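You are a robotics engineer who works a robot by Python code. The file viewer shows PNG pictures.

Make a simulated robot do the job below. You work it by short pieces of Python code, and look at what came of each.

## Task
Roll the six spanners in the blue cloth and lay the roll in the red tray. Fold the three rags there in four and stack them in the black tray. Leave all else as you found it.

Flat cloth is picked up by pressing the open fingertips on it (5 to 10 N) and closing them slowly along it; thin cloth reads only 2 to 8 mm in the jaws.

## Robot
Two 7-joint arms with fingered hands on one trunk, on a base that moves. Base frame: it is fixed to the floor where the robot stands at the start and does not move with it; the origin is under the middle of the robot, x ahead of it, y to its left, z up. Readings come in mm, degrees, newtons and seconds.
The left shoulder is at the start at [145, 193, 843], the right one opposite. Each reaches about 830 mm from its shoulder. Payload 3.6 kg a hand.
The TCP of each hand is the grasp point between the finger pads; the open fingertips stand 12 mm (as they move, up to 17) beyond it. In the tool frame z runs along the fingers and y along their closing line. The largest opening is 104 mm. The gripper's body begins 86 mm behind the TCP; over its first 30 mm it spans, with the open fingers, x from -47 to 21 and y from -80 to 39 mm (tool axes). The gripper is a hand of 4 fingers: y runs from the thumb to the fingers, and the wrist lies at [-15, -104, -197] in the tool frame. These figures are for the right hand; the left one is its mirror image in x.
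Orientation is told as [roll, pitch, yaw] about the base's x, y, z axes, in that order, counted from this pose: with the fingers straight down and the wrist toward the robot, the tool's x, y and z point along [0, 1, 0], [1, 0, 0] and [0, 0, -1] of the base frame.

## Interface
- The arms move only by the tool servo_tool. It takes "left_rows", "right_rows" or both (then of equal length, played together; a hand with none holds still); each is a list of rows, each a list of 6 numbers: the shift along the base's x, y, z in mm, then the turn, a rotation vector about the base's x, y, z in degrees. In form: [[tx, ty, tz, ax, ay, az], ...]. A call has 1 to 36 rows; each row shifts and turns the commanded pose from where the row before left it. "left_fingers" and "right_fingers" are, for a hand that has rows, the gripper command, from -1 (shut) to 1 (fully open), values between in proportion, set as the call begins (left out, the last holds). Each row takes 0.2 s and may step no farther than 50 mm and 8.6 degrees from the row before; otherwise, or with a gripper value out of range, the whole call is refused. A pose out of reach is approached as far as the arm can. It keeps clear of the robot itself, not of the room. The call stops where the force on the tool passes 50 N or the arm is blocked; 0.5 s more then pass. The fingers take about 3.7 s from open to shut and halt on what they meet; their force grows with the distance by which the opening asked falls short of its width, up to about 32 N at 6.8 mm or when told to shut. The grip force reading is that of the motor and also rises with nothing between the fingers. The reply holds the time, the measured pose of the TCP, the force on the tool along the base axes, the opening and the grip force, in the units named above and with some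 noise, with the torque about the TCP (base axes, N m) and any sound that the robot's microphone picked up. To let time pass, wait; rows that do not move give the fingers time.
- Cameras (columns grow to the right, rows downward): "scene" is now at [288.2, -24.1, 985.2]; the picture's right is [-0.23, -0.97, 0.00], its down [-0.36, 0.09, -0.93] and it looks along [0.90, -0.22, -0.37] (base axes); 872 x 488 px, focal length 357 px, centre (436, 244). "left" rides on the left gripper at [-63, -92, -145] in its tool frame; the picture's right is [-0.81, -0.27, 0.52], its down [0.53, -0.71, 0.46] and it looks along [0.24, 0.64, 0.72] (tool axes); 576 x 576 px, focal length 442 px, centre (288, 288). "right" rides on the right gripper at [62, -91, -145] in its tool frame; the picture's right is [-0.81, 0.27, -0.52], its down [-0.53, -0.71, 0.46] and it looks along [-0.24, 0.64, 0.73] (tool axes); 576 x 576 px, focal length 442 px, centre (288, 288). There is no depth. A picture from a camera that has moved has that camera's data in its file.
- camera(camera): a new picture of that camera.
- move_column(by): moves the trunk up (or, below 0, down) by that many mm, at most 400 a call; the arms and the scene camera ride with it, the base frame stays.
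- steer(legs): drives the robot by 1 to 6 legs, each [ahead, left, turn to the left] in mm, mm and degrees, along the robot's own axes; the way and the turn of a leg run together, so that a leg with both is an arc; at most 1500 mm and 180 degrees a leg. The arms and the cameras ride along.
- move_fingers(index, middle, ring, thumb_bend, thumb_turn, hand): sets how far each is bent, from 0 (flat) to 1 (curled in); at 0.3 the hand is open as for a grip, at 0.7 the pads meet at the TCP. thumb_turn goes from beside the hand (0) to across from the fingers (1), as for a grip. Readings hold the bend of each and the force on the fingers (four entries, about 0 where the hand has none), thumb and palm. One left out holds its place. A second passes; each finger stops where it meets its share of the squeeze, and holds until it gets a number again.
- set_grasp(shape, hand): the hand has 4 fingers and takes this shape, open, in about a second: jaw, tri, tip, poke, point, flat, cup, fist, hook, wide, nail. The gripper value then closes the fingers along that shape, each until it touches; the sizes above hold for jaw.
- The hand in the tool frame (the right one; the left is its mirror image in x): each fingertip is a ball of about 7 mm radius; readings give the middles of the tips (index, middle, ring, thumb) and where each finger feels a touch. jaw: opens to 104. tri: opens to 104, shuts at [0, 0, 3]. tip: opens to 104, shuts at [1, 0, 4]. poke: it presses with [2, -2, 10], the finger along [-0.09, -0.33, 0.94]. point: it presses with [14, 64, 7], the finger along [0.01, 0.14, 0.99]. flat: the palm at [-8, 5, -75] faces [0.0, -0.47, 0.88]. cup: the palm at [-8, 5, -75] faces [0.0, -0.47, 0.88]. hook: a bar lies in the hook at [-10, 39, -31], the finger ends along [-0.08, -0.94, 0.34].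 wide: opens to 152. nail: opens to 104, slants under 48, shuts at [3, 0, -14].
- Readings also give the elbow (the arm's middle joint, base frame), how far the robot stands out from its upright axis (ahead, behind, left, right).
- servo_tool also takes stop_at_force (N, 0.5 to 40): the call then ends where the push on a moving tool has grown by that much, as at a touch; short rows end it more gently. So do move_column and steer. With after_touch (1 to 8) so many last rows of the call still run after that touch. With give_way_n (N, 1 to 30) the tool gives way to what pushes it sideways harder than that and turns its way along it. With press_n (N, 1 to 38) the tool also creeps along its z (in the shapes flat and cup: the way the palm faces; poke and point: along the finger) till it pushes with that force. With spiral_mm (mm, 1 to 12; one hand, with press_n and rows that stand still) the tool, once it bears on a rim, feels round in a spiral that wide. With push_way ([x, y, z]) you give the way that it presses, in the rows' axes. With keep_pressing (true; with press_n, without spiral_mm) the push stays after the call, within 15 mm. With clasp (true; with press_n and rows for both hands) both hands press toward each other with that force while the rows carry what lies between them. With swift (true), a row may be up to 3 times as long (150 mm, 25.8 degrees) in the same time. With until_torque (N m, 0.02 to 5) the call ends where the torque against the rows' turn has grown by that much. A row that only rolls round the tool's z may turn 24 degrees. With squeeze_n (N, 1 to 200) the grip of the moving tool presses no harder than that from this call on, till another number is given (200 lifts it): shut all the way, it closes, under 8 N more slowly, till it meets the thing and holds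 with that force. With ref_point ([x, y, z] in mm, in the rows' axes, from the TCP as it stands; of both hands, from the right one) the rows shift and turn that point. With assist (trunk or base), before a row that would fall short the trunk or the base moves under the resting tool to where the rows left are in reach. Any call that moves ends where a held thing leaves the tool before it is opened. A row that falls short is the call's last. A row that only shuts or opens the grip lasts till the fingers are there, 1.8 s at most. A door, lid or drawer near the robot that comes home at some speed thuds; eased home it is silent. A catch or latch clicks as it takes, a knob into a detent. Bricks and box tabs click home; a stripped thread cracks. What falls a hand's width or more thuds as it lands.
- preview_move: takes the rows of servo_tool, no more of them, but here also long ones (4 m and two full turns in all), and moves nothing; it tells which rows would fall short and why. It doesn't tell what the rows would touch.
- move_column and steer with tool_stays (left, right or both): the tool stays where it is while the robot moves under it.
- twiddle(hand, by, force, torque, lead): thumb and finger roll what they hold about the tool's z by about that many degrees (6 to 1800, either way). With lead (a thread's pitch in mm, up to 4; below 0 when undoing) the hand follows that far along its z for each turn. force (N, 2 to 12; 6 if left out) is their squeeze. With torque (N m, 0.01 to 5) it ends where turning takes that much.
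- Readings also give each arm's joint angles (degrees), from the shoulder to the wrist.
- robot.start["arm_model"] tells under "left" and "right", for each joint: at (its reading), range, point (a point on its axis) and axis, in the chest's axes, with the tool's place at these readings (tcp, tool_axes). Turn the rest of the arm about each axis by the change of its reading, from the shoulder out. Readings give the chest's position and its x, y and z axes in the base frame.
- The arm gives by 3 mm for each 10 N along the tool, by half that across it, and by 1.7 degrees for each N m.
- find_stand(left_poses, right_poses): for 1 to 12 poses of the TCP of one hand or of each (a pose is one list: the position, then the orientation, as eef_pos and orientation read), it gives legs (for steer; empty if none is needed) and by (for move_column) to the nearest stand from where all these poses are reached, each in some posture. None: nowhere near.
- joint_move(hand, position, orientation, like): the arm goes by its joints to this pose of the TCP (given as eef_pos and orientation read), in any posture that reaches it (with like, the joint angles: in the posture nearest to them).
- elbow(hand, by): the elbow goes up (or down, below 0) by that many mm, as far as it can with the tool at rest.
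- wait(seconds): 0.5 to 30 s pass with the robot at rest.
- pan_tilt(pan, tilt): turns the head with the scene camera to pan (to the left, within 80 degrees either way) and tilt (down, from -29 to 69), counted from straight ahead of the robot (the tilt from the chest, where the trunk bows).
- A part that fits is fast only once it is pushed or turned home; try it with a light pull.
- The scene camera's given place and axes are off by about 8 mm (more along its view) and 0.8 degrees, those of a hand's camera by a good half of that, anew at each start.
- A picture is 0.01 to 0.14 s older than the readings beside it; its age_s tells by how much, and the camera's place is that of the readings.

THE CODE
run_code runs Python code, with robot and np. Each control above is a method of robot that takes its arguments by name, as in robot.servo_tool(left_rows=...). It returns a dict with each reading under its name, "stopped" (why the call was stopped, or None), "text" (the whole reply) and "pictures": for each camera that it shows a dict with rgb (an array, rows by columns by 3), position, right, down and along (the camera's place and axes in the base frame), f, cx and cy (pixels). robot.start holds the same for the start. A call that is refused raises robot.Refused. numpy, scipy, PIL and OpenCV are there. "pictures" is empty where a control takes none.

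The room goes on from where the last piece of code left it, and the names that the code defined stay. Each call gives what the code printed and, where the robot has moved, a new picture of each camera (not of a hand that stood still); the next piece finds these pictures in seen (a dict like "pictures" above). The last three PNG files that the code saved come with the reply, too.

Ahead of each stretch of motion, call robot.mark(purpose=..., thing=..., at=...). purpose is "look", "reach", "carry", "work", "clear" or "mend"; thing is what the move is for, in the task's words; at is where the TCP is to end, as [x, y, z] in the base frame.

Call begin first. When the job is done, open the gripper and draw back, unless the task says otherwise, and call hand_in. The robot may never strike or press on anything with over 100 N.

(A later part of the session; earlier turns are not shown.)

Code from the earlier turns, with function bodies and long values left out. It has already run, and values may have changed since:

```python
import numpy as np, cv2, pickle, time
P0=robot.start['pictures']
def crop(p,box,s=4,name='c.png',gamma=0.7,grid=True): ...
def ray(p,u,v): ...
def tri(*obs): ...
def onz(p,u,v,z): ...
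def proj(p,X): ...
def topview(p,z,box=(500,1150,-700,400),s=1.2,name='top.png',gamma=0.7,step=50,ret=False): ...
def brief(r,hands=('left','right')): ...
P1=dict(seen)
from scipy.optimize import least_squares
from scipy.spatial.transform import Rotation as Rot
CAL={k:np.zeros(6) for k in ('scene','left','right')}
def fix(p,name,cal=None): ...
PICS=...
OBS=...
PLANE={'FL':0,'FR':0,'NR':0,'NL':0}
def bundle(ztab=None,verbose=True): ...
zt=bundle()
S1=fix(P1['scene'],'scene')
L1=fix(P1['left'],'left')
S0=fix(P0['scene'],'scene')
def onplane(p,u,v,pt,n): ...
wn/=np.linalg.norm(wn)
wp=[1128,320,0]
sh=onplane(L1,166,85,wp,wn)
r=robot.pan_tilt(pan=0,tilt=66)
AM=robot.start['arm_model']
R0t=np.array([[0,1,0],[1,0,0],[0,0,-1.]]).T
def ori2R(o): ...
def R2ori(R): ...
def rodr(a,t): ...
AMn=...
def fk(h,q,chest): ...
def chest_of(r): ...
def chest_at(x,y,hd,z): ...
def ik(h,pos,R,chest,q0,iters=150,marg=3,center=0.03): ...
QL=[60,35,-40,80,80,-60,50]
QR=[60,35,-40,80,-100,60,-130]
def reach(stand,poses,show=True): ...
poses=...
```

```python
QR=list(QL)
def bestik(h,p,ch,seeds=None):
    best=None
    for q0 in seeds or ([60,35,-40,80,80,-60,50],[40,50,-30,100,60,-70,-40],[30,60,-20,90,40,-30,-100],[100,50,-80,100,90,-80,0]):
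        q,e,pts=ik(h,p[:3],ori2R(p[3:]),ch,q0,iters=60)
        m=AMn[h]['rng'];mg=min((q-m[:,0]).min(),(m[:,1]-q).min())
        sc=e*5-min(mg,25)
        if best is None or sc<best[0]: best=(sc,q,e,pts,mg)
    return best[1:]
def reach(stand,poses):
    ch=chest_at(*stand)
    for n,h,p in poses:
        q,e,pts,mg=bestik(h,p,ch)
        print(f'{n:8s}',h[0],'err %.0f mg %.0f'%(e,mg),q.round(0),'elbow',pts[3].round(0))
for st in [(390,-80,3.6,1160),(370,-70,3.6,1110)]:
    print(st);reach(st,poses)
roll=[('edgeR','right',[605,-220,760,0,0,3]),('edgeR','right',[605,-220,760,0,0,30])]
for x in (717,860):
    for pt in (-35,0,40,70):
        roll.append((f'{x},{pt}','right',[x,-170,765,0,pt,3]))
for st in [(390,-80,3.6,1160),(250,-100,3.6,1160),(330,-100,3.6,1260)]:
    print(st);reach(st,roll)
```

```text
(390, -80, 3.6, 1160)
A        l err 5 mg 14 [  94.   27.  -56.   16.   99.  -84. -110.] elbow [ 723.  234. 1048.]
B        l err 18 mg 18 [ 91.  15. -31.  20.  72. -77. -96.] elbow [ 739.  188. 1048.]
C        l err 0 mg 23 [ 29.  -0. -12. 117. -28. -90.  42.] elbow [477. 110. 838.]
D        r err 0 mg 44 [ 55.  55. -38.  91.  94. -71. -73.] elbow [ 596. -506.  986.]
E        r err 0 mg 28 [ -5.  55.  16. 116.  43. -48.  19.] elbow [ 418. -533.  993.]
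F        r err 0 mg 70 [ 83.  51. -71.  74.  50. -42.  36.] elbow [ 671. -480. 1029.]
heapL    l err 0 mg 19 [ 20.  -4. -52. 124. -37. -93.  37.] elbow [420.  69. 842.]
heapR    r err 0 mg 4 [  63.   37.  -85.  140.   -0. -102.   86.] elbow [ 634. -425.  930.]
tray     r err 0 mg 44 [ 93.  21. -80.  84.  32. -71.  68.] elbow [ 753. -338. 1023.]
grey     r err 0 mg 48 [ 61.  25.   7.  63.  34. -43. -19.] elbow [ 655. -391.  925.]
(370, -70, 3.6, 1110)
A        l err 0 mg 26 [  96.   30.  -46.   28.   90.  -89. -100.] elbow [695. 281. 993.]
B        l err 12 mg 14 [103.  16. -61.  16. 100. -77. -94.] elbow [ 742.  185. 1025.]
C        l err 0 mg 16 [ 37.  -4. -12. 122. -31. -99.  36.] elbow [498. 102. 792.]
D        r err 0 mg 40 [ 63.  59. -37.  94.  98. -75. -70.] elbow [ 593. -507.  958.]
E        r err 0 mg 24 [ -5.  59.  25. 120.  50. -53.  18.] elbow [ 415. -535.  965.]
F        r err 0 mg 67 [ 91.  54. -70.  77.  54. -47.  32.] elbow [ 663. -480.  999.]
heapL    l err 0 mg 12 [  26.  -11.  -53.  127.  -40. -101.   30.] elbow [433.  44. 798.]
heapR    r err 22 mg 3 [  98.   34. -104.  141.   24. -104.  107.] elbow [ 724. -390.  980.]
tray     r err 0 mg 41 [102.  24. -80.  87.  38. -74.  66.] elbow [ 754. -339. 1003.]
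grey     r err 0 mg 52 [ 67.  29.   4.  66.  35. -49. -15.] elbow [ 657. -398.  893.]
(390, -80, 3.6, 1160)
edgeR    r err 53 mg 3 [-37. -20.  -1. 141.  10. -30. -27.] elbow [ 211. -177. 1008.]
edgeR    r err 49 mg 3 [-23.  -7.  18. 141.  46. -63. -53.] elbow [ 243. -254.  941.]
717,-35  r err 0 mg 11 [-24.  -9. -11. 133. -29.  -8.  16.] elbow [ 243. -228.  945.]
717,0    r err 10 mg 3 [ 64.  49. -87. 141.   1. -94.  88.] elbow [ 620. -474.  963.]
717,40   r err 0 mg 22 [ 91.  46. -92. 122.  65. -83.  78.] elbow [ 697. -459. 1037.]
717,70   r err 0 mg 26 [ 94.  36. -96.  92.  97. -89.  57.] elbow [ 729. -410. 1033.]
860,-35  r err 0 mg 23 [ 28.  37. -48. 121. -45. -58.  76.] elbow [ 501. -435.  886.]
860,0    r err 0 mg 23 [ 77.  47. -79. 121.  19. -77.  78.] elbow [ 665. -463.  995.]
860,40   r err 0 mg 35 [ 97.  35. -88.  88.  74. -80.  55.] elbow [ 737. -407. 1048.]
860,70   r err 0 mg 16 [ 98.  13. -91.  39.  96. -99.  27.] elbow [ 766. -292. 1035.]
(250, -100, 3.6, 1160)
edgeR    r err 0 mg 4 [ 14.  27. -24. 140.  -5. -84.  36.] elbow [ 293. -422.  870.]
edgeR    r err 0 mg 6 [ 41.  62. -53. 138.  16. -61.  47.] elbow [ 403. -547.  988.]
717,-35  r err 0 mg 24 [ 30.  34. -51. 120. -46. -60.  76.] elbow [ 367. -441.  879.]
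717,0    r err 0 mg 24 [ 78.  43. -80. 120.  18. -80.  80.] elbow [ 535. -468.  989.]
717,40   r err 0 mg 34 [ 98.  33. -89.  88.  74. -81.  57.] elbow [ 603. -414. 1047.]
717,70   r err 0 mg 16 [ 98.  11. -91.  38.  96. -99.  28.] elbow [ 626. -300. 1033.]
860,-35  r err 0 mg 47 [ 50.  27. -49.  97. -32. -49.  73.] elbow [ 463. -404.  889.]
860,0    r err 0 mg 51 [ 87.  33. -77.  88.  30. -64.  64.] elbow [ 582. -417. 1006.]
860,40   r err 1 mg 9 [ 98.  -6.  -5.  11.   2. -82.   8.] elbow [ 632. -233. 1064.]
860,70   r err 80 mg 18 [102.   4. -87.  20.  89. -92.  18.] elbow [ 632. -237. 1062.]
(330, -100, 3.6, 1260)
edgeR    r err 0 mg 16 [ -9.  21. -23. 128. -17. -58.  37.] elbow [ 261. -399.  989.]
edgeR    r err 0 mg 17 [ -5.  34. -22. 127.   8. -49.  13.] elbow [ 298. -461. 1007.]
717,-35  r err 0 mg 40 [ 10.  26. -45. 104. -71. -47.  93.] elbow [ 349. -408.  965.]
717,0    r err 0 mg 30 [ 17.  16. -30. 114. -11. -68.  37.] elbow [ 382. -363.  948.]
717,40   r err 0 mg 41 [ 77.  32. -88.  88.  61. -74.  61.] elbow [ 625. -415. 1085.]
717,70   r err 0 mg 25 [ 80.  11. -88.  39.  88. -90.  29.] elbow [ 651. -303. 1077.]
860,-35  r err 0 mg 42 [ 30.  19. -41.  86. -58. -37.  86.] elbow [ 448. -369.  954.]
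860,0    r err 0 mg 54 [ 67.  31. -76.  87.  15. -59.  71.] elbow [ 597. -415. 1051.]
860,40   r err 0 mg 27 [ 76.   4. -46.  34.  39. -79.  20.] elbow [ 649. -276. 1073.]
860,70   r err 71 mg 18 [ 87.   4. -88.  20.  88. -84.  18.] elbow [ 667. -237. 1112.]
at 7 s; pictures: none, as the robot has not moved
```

```python
def ikscan(h,p,ch,emin=900):
    # scan the elbow swivel by seeds; keep elbow high and out
    best=None
    for q0 in ([60,45,-60,100,40,-70,50],[90,40,-50,50,90,-80,-90],[90,55,-85,130,20,-95,90],[40,70,-50,120,30,-60,30]):
        q,e,pts=ik(h,p[:3],ori2R(p[3:]),ch,q0,iters=40,center=0.02)
        m=AMn[h]['rng'];mg=min((q-m[:,0]).min(),(m[:,1]-q).min())
        sc=e*5-min(mg,20)+max(0,emin-pts[3][2])*0.5
        if best is None or sc<best[0]: best=(sc,q,e,pts,mg)
    return best
poses=[('A','left',[962,258,745,0,0,-85]),('B','left',[1028,160,745,0,0,-80]),('C','left',[833,131,745,0,0,41]),
('D','right',[850,-304,745,0,0,90]),('E','right',[800,-452,745,0,0,3]),('F','right',[1034,-365,745,0,0,2]),
('heapL','left',[728,-118,765,0,0,3]),('heapR','right',[728,-118,765,0,0,3])]
t=time.time()
for st in [(400,-40,3.6,1160),(410,-50,3.6,1160),(395,-30,0,1160),(390,-20,-5,1160),(385,-30,0,1130),(400,-70,-6,1160),(420,-20,0,1190)]:
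    ch=chest_at(*st);o=[ikscan(h,p,ch) for n,h,p in poses]
    print(st,' '.join(f'{n}:e{b[2]:.0f}/m{b[4]:.0f}/z{b[3][3][2]:.0f}' for (n,h,p),b in zip(poses,o)))
print(time.time()-t)
```

```text
(400, -40, 3.6, 1160) A:e0/m34/z1012 B:e6/m15/z1049 C:e0/m13/z977 D:e0/m48/z1016 E:e0/m32/z1157 F:e0/m62/z1057 heapL:e0/m6/z942 heapR:e6/m3/z971
(410, -50, 3.6, 1160) A:e0/m35/z1010 B:e0/m11/z1041 C:e0/m13/z979 D:e0/m50/z1018 E:e0/m29/z1160 F:e0/m66/z1004 heapL:e0/m5/z943 heapR:e7/m3/z962
(395, -30, 0, 1160) A:e0/m36/z1008 B:e0/m13/z1036 C:e0/m12/z980 D:e0/m46/z1011 E:e0/m35/z1133 F:e0/m66/z999 heapL:e0/m5/z948 heapR:e0/m3/z919
(390, -20, -5, 1160) A:e0/m38/z1007 B:e0/m32/z1012 C:e0/m11/z985 D:e0/m43/z1007 E:e0/m39/z1112 F:e0/m57/z1043 heapL:e0/m4/z956 heapR:e0/m6/z918
(385, -30, 0, 1130) A:e0/m35/z992 B:e0/m27/z1002 C:e0/m9/z967 D:e0/m45/z1000 E:e0/m32/z1116 F:e0/m61/z958 heapL:e0/m5/z971 heapR:e16/m3/z966
(400, -70, -6, 1160) A:e0/m36/z1018 B:e0/m33/z1013 C:e0/m17/z1008 D:e0/m47/z1001 E:e0/m31/z1102 F:e0/m62/z1037 heapL:e0/m3/z954 heapR:e0/m9/z947
(420, -20, 0, 1190) A:e0/m39/z1019 B:e0/m27/z1033 C:e0/m13/z988 D:e0/m47/z1028 E:e0/m39/z1154 F:e0/m65/z1023 heapL:e0/m6/z945 heapR:e0/m6/z924
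1.256303071975708
at 7 s; pictures: none, as the robot has not moved
```

```python
robot.mark(purpose='reach',thing='the spanners',at=[885,-280,1252])
r=robot.steer(legs=[[400,-42,-3]])
print(r['text'])
```

```text
clock: 9.7
left_eef_pos: [878.4, 107.6, 1268.1]
left_orientation: [0.0, 0.2, -3.1]
left_wrist_force: [0.2, 0.2, 0.0]
left_moment: [-0.02, 0.03, -0.02]
left_width: 103.7
left_grasp_force: 0.1
left_shape: jaw
left_bend: [0.3, 0.3, 0.3, 0.3, 0.97]
left_finger forces: [0.0, 0.1, 0.0, 0.0, 0.1, 0.1]
left_fingertips: [[-6.5, 58.5, 3.0], [11.0, 59.0, 4.4], [27.3, 60.0, -0.1], [-0.2, -59.4, 1.9]]
left_joint angles: [142.1, 43.3, -56.0, 99.9, 83.3, -115.2, 52.0]
left_elbow: [710.0, 321.0, 1259.0]
right_eef_pos: [881.0, -283.0, 1251.4]
right_orientation: [0.0, 0.1, -2.9]
right_wrist_force: [0.0, -0.1, 0.0]
right_moment: [0.02, 0.0, 0.01]
right_width: 103.7
right_grasp_force: 0.1
right_shape: jaw
right_bend: [0.3, 0.3, 0.3, 0.3, 0.97]
right_finger forces: [0.0, 0.0, 0.0, 0.0, 0.1, 0.1]
right_fingertips: [[5.5, 57.4, 3.3], [-11.7, 58.7, 4.1], [-28.1, 58.9, -0.7], [-0.4, -58.7, 2.0]]
right_joint angles: [138.0, 45.2, -55.0, 98.6, -100.4, 113.0, -132.7]
right_elbow: [670.0, -464.0, 1242.0]
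trunk travel left (down, up): [-384.0, 152.0]
robot x, y, heading: [393.9, -53.4, -3.0]
stands out: [570.0, 260.0, 470.0, 480.0]
chest position: [454.3, -55.7, 1160.2]
chest axes: [[0.8693, -0.0449, -0.4923], [0.0516, 0.9987, 0.0002], [0.4916, -0.0255, 0.8704]]
head pan, tilt: [0.0, 66.0]
at 10 s; pictures: scene, right, left
```

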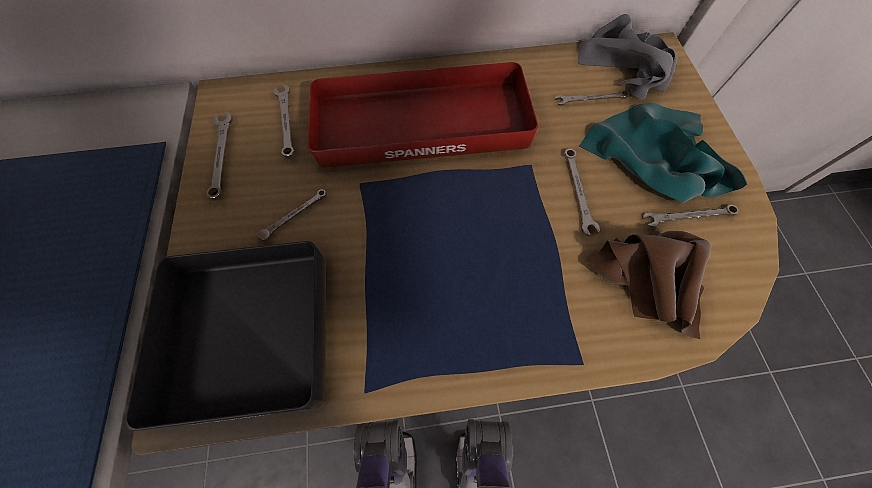

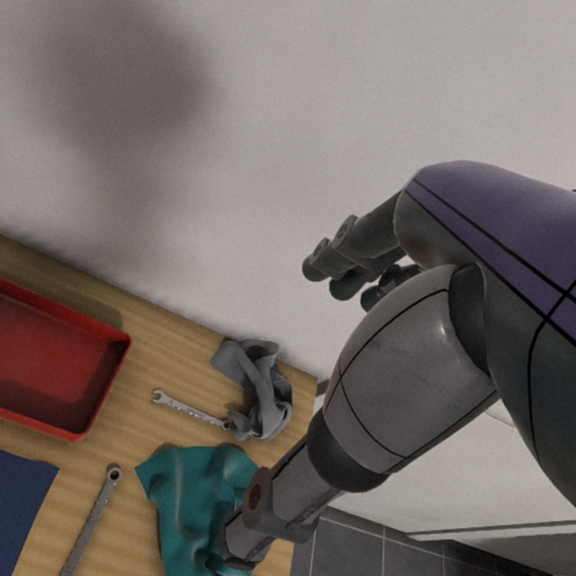

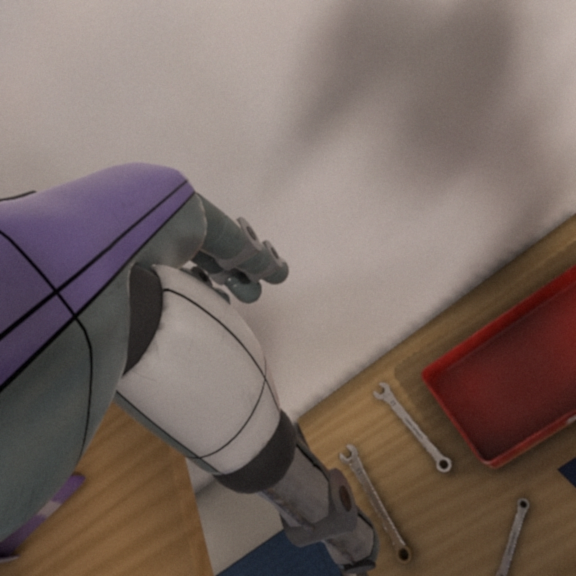

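```python
def shot(name,n=6):
    ps=[robot.camera(camera=name)['pictures'][name] for _ in range(n)]
    q=dict(ps[-1]);q['rgb']=np.mean([p['rgb'].astype(np.float32) for p in ps],0).round().astype(np.uint8)
    for k in ('position','right','down','along'): q[k]=np.mean([p[k] for p in ps],0)
    return q
P3={k:shot(k) for k in ('scene','left','right')}
print(P3['scene']['position'],P3['scene']['along'])
crop(P3['scene'],(180,60,400,270),5,'a.png')
crop(P3['scene'],(510,0,790,260),5,'b.png')
crop(P3['scene'],(340,220,720,410),4,'c.png')
```

```text
[ 561.2  -61.3 1234.9] [ 0.4052 -0.0211 -0.914 ]
at 10 s; pictures: a.png, b.png, c.png
```

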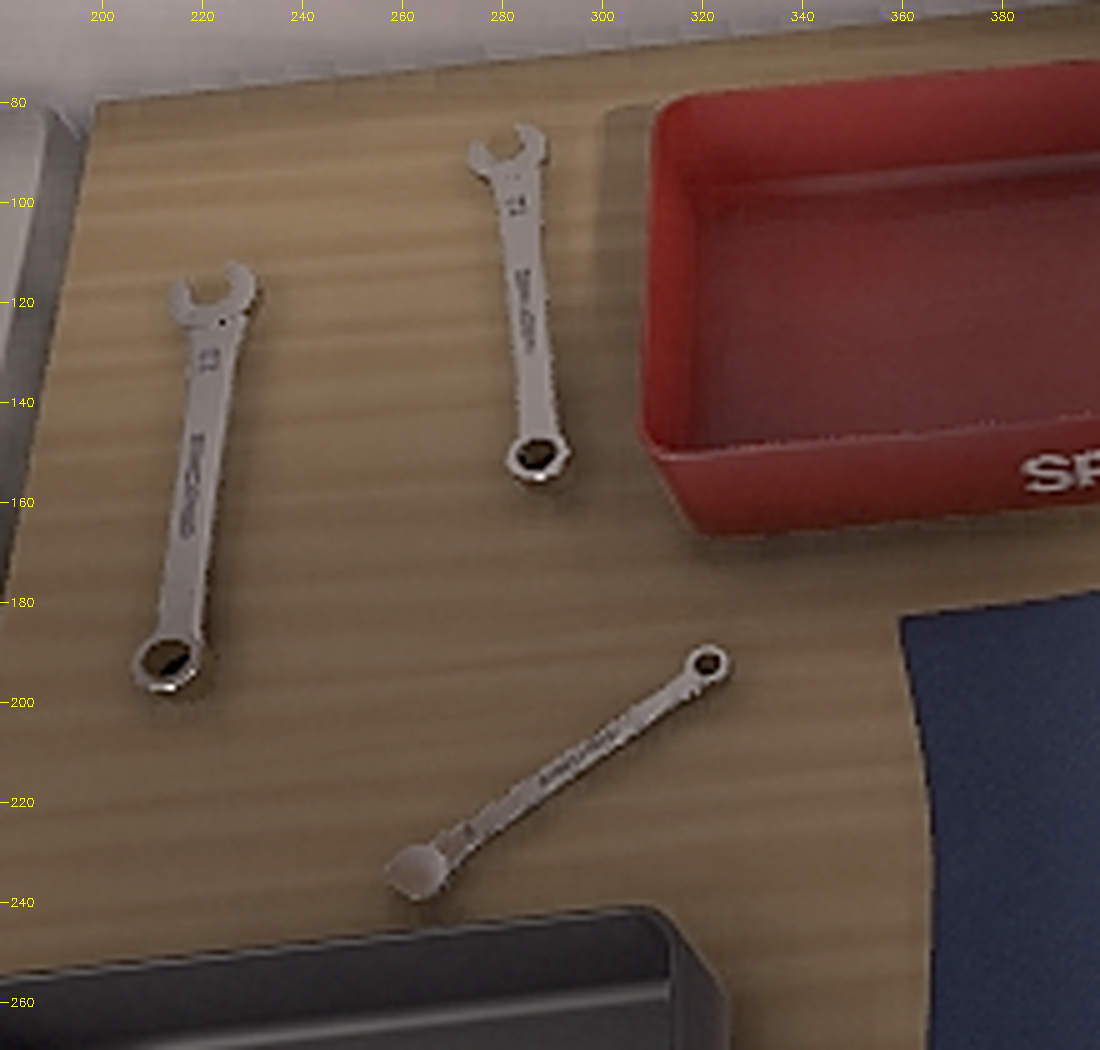

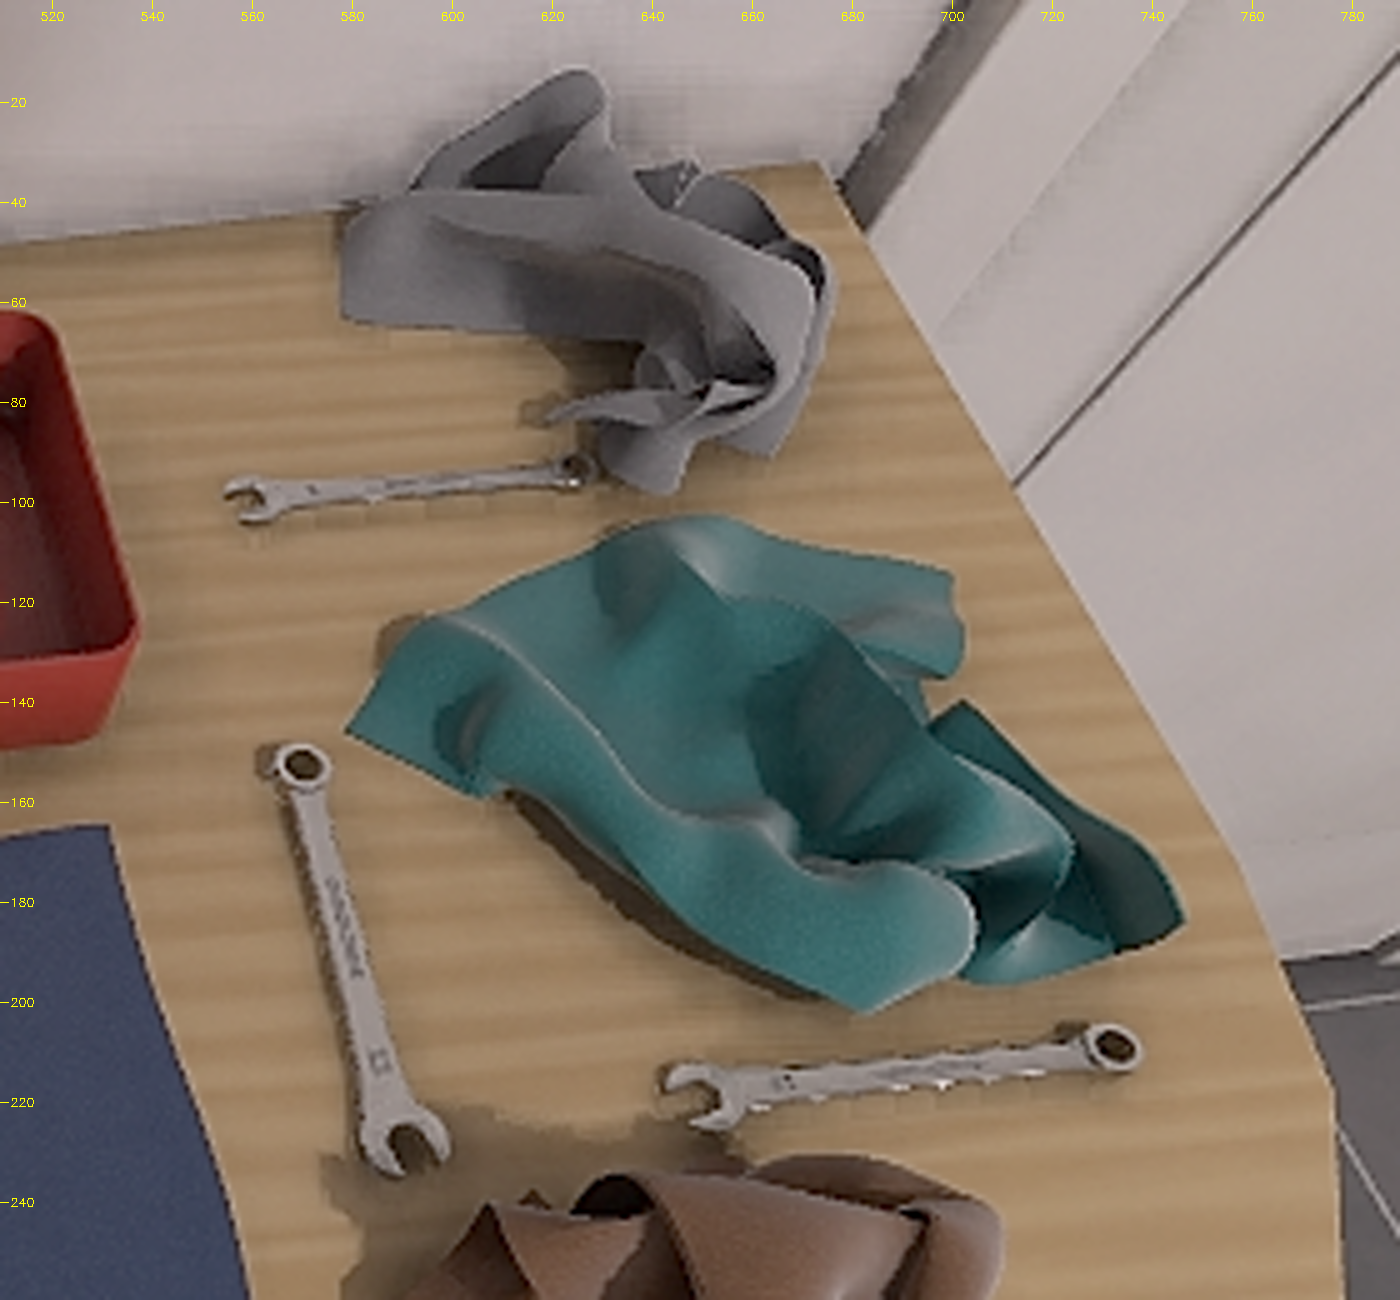

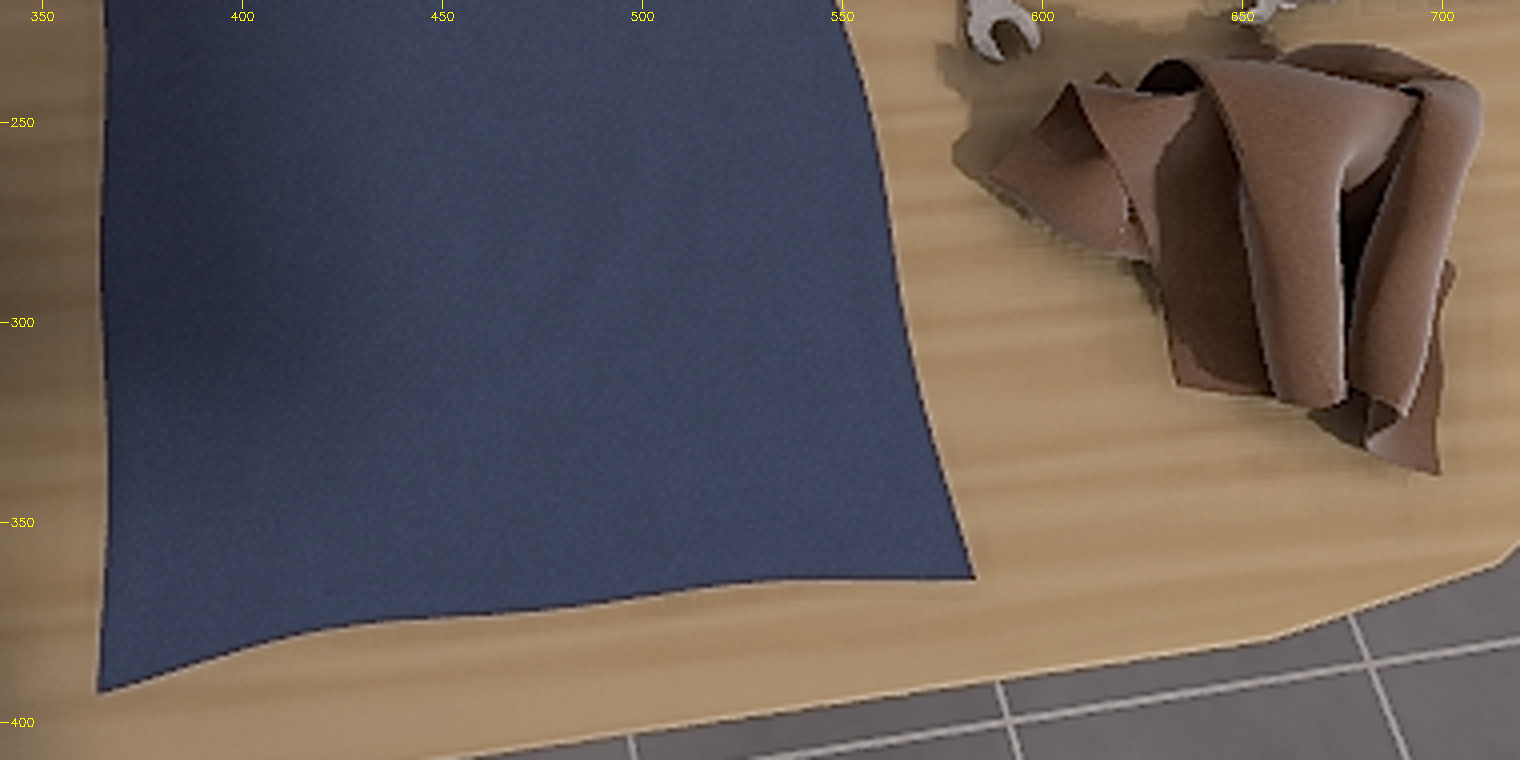

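```python
crop(P3['left'],(320,350,576,576),4,'a.png')
crop(P3['right'],(20,320,330,576),4,'b.png')
```

```text
at 10 s; pictures: a.png, b.png
```

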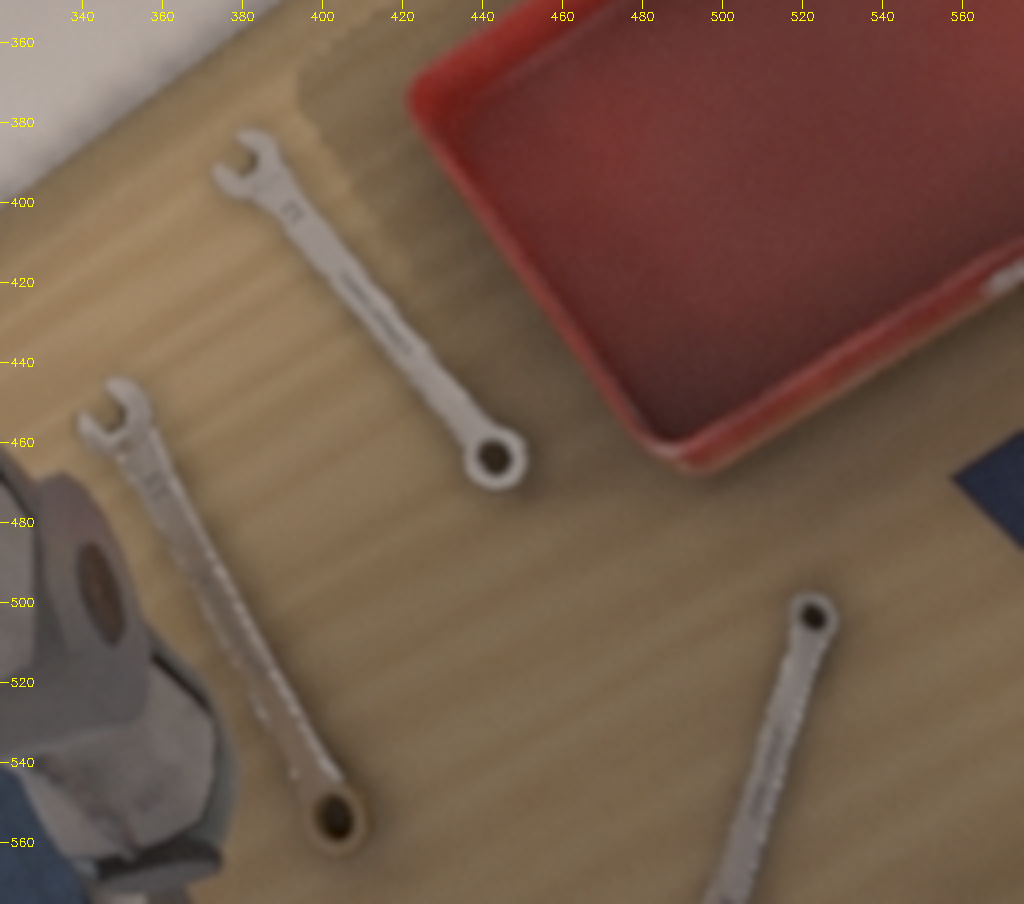

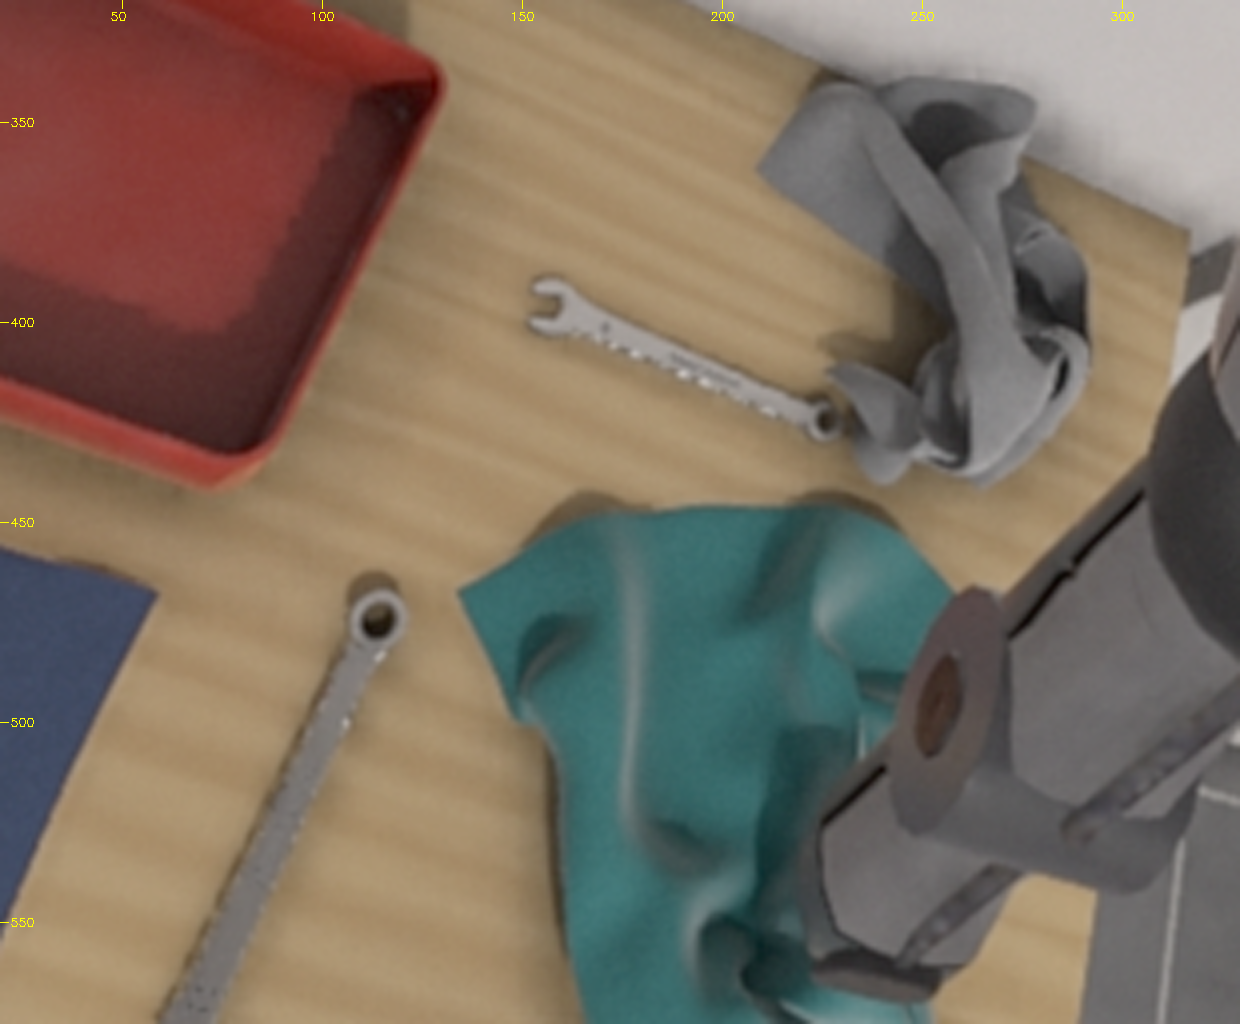

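```python
PICS.update(S3=(P3['scene'],'scene'),L3=(P3['left'],'left'),R3=(P3['right'],'right'))
def add(n,**kw): OBS.setdefault(n,{}).update(kw)
add('FL',S3=(359.3,183.3),L3=(556.75,468.75));add('FR',S3=(531.3,164.5),R3=(59.5,468));add('NL',S3=(363.75,392.75));add('NR',S3=(583.5,364.5))
add('rA',S3=(212.7,190.9),L3=(403.75,553.75));add('rB',S3=(286.7,150.5),L3=(443.25,464));add('rC',S3=(320.9,192.1),L3=(522.75,503.5))
add('rD',S3=(570.3,152.7),R3=(113.75,474.25));add('teal',S3=(578.3,145.7),R3=(133.75,467.75));add('brown',S3=(699.75,338.25))
add('rE',S3=(732.7,208.5),S1=(671.5,206.7),S0=(631.9,233.7));add('rF',S3=(625.1,92.9),R3=(225.75,424.5),S1=(593.1,150.7))
add('tFR',S3=(673.1,31.7),R3=(317.25,377.25),S1=(624.1,123.7));add('tFL',S3=(199.1,79.7),S1=(315.3,138.9));add('grey',S3=(577.7,63.3),R3=(208.25,361.5))
PLANE.update(tFR=-1,tFL=-1)
zt=bundle()
S3=fix(P3['scene'],'scene')
topview(S3,zt+3,box=(770,1130,50,320),s=4,name='a.png',step=10);
topview(S3,zt+3,box=(750,1100,-560,-260),s=4,name='b.png',step=10);
```

```text
{'scene': array([12.5 , -4.31, 20.77, -0.08, -0.28,  0.52]), 'left': array([-2.63, -1.35,  5.87,  0.3 , -0.13, -0.04]), 'right': array([-3.13,  0.38,  2.87, -0.16, -0.15,  0.33])} z 750.4267101213621 +- 0.9745459762509805 rms 0.6165415784504463
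FL [889.9  30.2 750.2] {'S0': (-0.1, -0.0), 'S1': (0.1, 0.1), 'R0': (-0.1, 0.3), 'R1': (-0.0, 0.0), 'L0': (-0.1, -0.7), 'L1': (-0.8, 0.0), 'S3': (-0.0, -0.0), 'L3': (0.1, 0.1)}
FR [ 906.9 -241.   751.2] {'S0': (0.0, 0.1), 'S1': (-0.0, -0.1), 'R0': (-0.1, 0.4), 'R1': (-0.1, 0.4), 'S3': (-0.1, -0.0), 'R3': (-0.0, -0.4)}
NR [ 604.9 -255.9  750.5] {'S0': (0.2, 0.0), 'S1': (0.0, -0.0), 'R0': (-0.1, -0.0), 'R1': (-0.1, 0.0), 'S3': (0.0, -0.2)}
NL [588.2  16.  750.2] {'S0': (0.2, -0.2), 'S1': (-0.2, -0.2), 'L0': (-0.3, 0.0), 'L1': (0.2, 0.7), 'S3': (0.2, 0.1)}
rA [884.6 250.2 758.3] {'S0': (-0.3, -0.1), 'S1': (0.2, -0.0), 'L0': (0.2, 0.1), 'L1': (0.1, -0.4), 'S3': (-0.1, 0.1), 'L3': (-0.1, -0.1)}
rB [954.9 146.5 757.6] {'S0': (-0.4, 0.2), 'S1': (0.4, 0.2), 'L0': (0.0, -0.2), 'L1': (-0.2, -0.1), 'R1': (-0.1, 0.1), 'S3': (0.0, -0.2), 'L3': (0.1, -0.0)}
rC [874.2  86.9 754.3] {'S0': (-0.2, -0.1), 'S1': (-0.2, -0.2), 'L0': (0.2, 0.4), 'L1': (-0.0, 0.4), 'R0': (0.0, -0.6), 'R1': (0.6, 0.1), 'S3': (0.1, 0.3), 'L3': (0.1, -0.3)}
rD [ 921.1 -303.8  757.3] {'S0': (-0.1, -0.1), 'S1': (0.2, 0.2), 'R0': (0.1, 0.1), 'R1': (-0.1, -0.1), 'S3': (-0.2, -0.1), 'R3': (0.1, 0.1)}
teal [ 938.6 -324.9  750.8] {'S0': (-0.4, 0.4), 'S1': (0.2, 0.1), 'R0': (0.1, -0.2), 'R1': (-0.5, -0.6), 'S3': (1.0, 0.1), 'R3': (0.1, 0.0)}
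brown [ 627.5 -410.   750.8] {'S0': (-0.3, -0.3), 'S1': (0.3, 0.3), 'R1': (0.0, 0.3), 'S3': (-0.1, -0.1)}
rE [ 806.4 -519.9  756.4] {'S3': (-0.2, 0.1), 'S1': (0.1, -0.3), 'S0': (0.2, 0.1)}
rF [1042.6 -425.8  755. ] {'S3': (-0.4, 0.2), 'R3': (0.1, 0.0), 'S1': (0.4, -0.4)}
tFR [1198.4 -566.1  749.5] {'S3': (0.2, 0.1), 'R3': (-0.0, -0.1), 'S1': (-0.2, 0.1)}
tFL [1132.   328.1  749.2] {'S3': (-0.3, 0.2), 'S1': (0.9, -0.5)}
grey [1126.5 -364.2  749.4] {'S3': (0.0, 0.0), 'R3': (-0.0, -0.0)}
at 10 s; pictures: a.png, b.png
```

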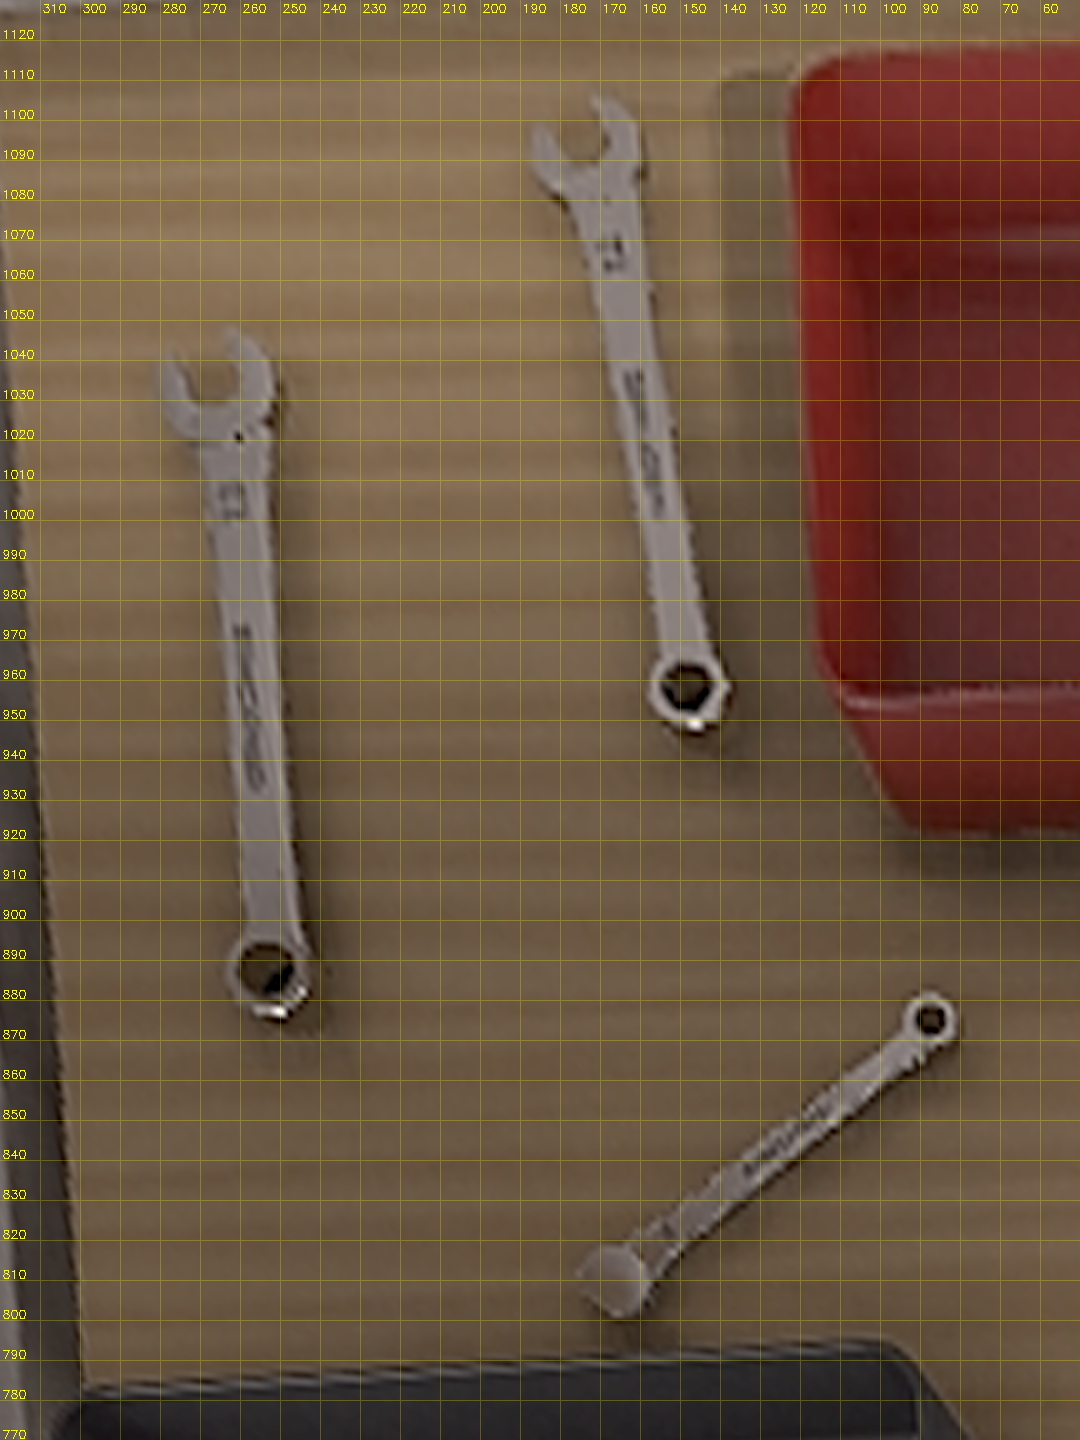

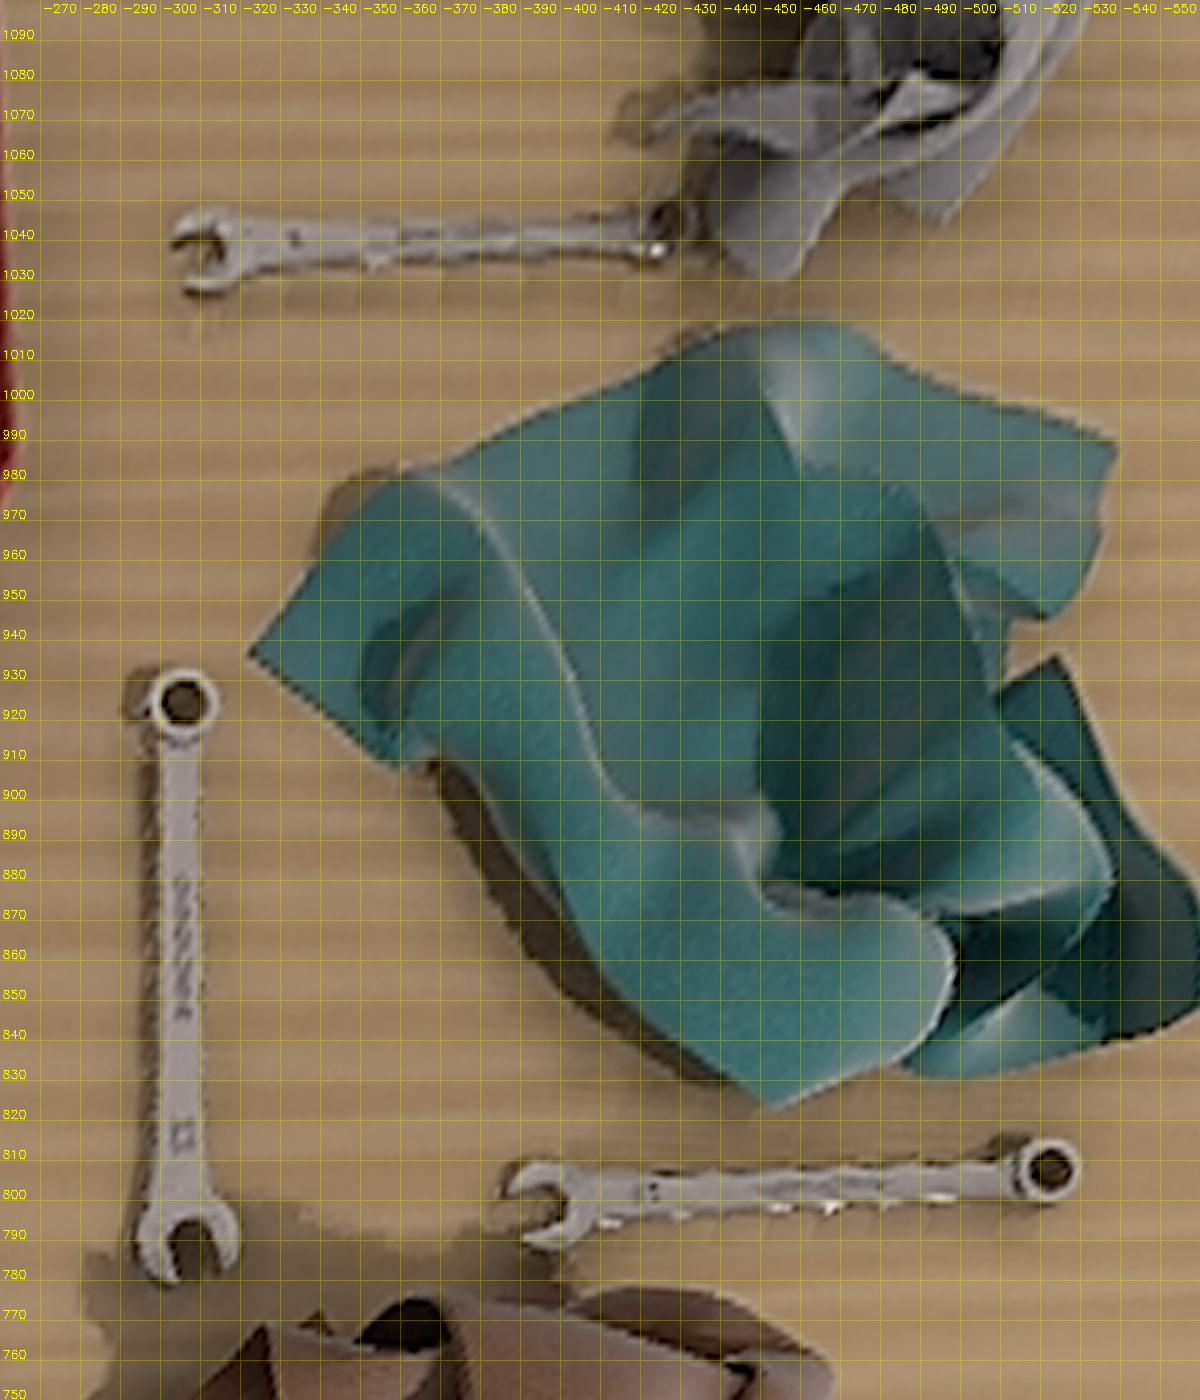

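```python
ZT=749.5
ST=dict(r)
def upd(r):
    ST.update({k:v for k,v in r.items() if k!='pictures'});return r
def pose(h): return np.array(ST[h+'_eef_pos'],float),ori2R(ST[h+'_orientation'])
SP=dict(A=(964,256.8,5.2-90,13),B=(1029,159.3,9.5-90,12),C=(840.5,128.5,40.3,7),D=(854,-304.5,90,10),E=(802.5,-456,3,9),F=(1039.3,-366.5,1.5,8))
def jpath(h,q1,n=10):
    q0=np.array(ST[h+'_joint angles']);ch=chest_of(ST)
    for t in np.linspace(0,1,n+1):
        p,R,pts,_=fk(h,q0+(np.array(q1)-q0)*t,ch)
        print('%.1f'%t,'tcp',p.round(0),'z',R[:,2].round(2),'wrist',pts[5].round(0),'elbow',pts[3].round(0))
ch=chest_of(ST)
qD,e,pts=ik('right',[854,-304.5,830],ori2R([0,0,90]),ch,[70,55,-45,91,94,-71,-73]);print(qD.round(0),e)
jpath('right',qD)
qA,e,pts=ik('left',[964,250,800],ori2R([0,0,-85]),ch,[90,40,-50,50,90,-80,-90]);print(qA.round(0),e)
jpath('left',qA)
print('shelf',tri((L1,207,185),(fix(P3['left'],'left'),213,576)), onz(fix(P3['left'],'left'),186,459,1147),onz(fix(P3['left'],'left'),212,575,1147))
```

```text
[ 77.  58. -53.  93. 103. -75. -69.] 0.014452133628294173
0.0 tcp [ 881. -283. 1251.] z [-0. -0. -1.] wrist [ 776. -293. 1449.] elbow [ 670. -465. 1241.]
0.1 tcp [ 871. -194. 1231.] z [-0.18  0.4  -0.9 ] wrist [ 806. -305. 1414.] elbow [ 674. -470. 1216.]
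0.2 tcp [ 847. -127. 1260.] z [-0.4   0.73 -0.55] wrist [ 832. -318. 1377.] elbow [ 675. -475. 1192.]
0.3 tcp [ 847. -107. 1324.] z [-0.5   0.87  0.  ] wrist [ 854. -330. 1337.] elbow [ 673. -480. 1168.]
0.4 tcp [ 894. -137. 1381.] z [-0.32  0.76  0.57] wrist [ 871. -342. 1294.] elbow [ 668. -485. 1144.]
0.5 tcp [ 980. -204. 1386.] z [0.1  0.45 0.89] wrist [ 883. -354. 1250.] elbow [ 661. -489. 1122.]
0.6 tcp [1067. -279. 1311.] z [0.6  0.08 0.8 ] wrist [ 890. -365. 1205.] elbow [ 652. -493. 1101.]
0.7 tcp [1111. -334. 1170.] z [ 0.92 -0.2   0.33] wrist [ 892. -377. 1160.] elbow [ 641. -497. 1082.]
0.8 tcp [1083. -351. 1009.] z [ 0.91 -0.29 -0.3 ] wrist [ 889. -388. 1115.] elbow [ 628. -501. 1065.]
0.9 tcp [ 986. -334.  883.] z [ 0.55 -0.19 -0.81] wrist [ 882. -398. 1070.] elbow [ 613. -504. 1050.]
1.0 tcp [ 854. -304.  830.] z [ 0. -0. -1.] wrist [ 869. -409. 1027.] elbow [ 597. -508. 1036.]
[ 82.  48. -49.  56. 101. -82. -86.] 0.021330816528484314
0.0 tcp [ 879.  108. 1268.] z [-0. -0. -1.] wrist [ 776.  129. 1465.] elbow [ 710.  321. 1259.]
0.1 tcp [ 899.  115. 1234.] z [-0.1   0.04 -0.99] wrist [ 821.  146. 1441.] elbow [ 718.  322. 1235.]
0.2 tcp [ 918.  123. 1196.] z [-0.16  0.07 -0.98] wrist [ 863.  165. 1409.] elbow [ 724.  324. 1211.]
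0.3 tcp [ 936.  133. 1156.] z [-0.2   0.1  -0.98] wrist [ 901.  186. 1371.] elbow [ 728.  326. 1187.]
0.4 tcp [ 952.  144. 1113.] z [-0.21  0.11 -0.97] wrist [ 933.  207. 1327.] elbow [ 728.  329. 1162.]
0.5 tcp [ 965.  157. 1066.] z [-0.21  0.1  -0.97] wrist [ 959.  230. 1278.] elbow [ 726.  331. 1138.]
0.6 tcp [ 975.  171. 1016.] z [-0.19  0.08 -0.98] wrist [ 978.  254. 1224.] elbow [ 722.  333. 1114.]
0.7 tcp [980. 187. 964.] z [-0.15  0.06 -0.99] wrist [ 989.  278. 1168.] elbow [ 715.  336. 1092.]
0.8 tcp [981. 206. 910.] z [-0.11  0.04 -0.99] wrist [ 991.  304. 1111.] elbow [ 706.  338. 1070.]
0.9 tcp [976. 226. 855.] z [-0.06  0.01 -1.  ] wrist [ 985.  329. 1053.] elbow [ 695.  341. 1049.]
1.0 tcp [964. 250. 800.] z [ 0. -0. -1.] wrist [970. 355. 997.] elbow [ 682.  344. 1030.]
shelf (array([ 873.8,  278.4, 1114.8]), [0.9, 0.9]) [ 947.2  259.9 1147. ] [ 865.7  255.6 1147. ]
at 10 s; pictures: none, as the robot has not moved
```

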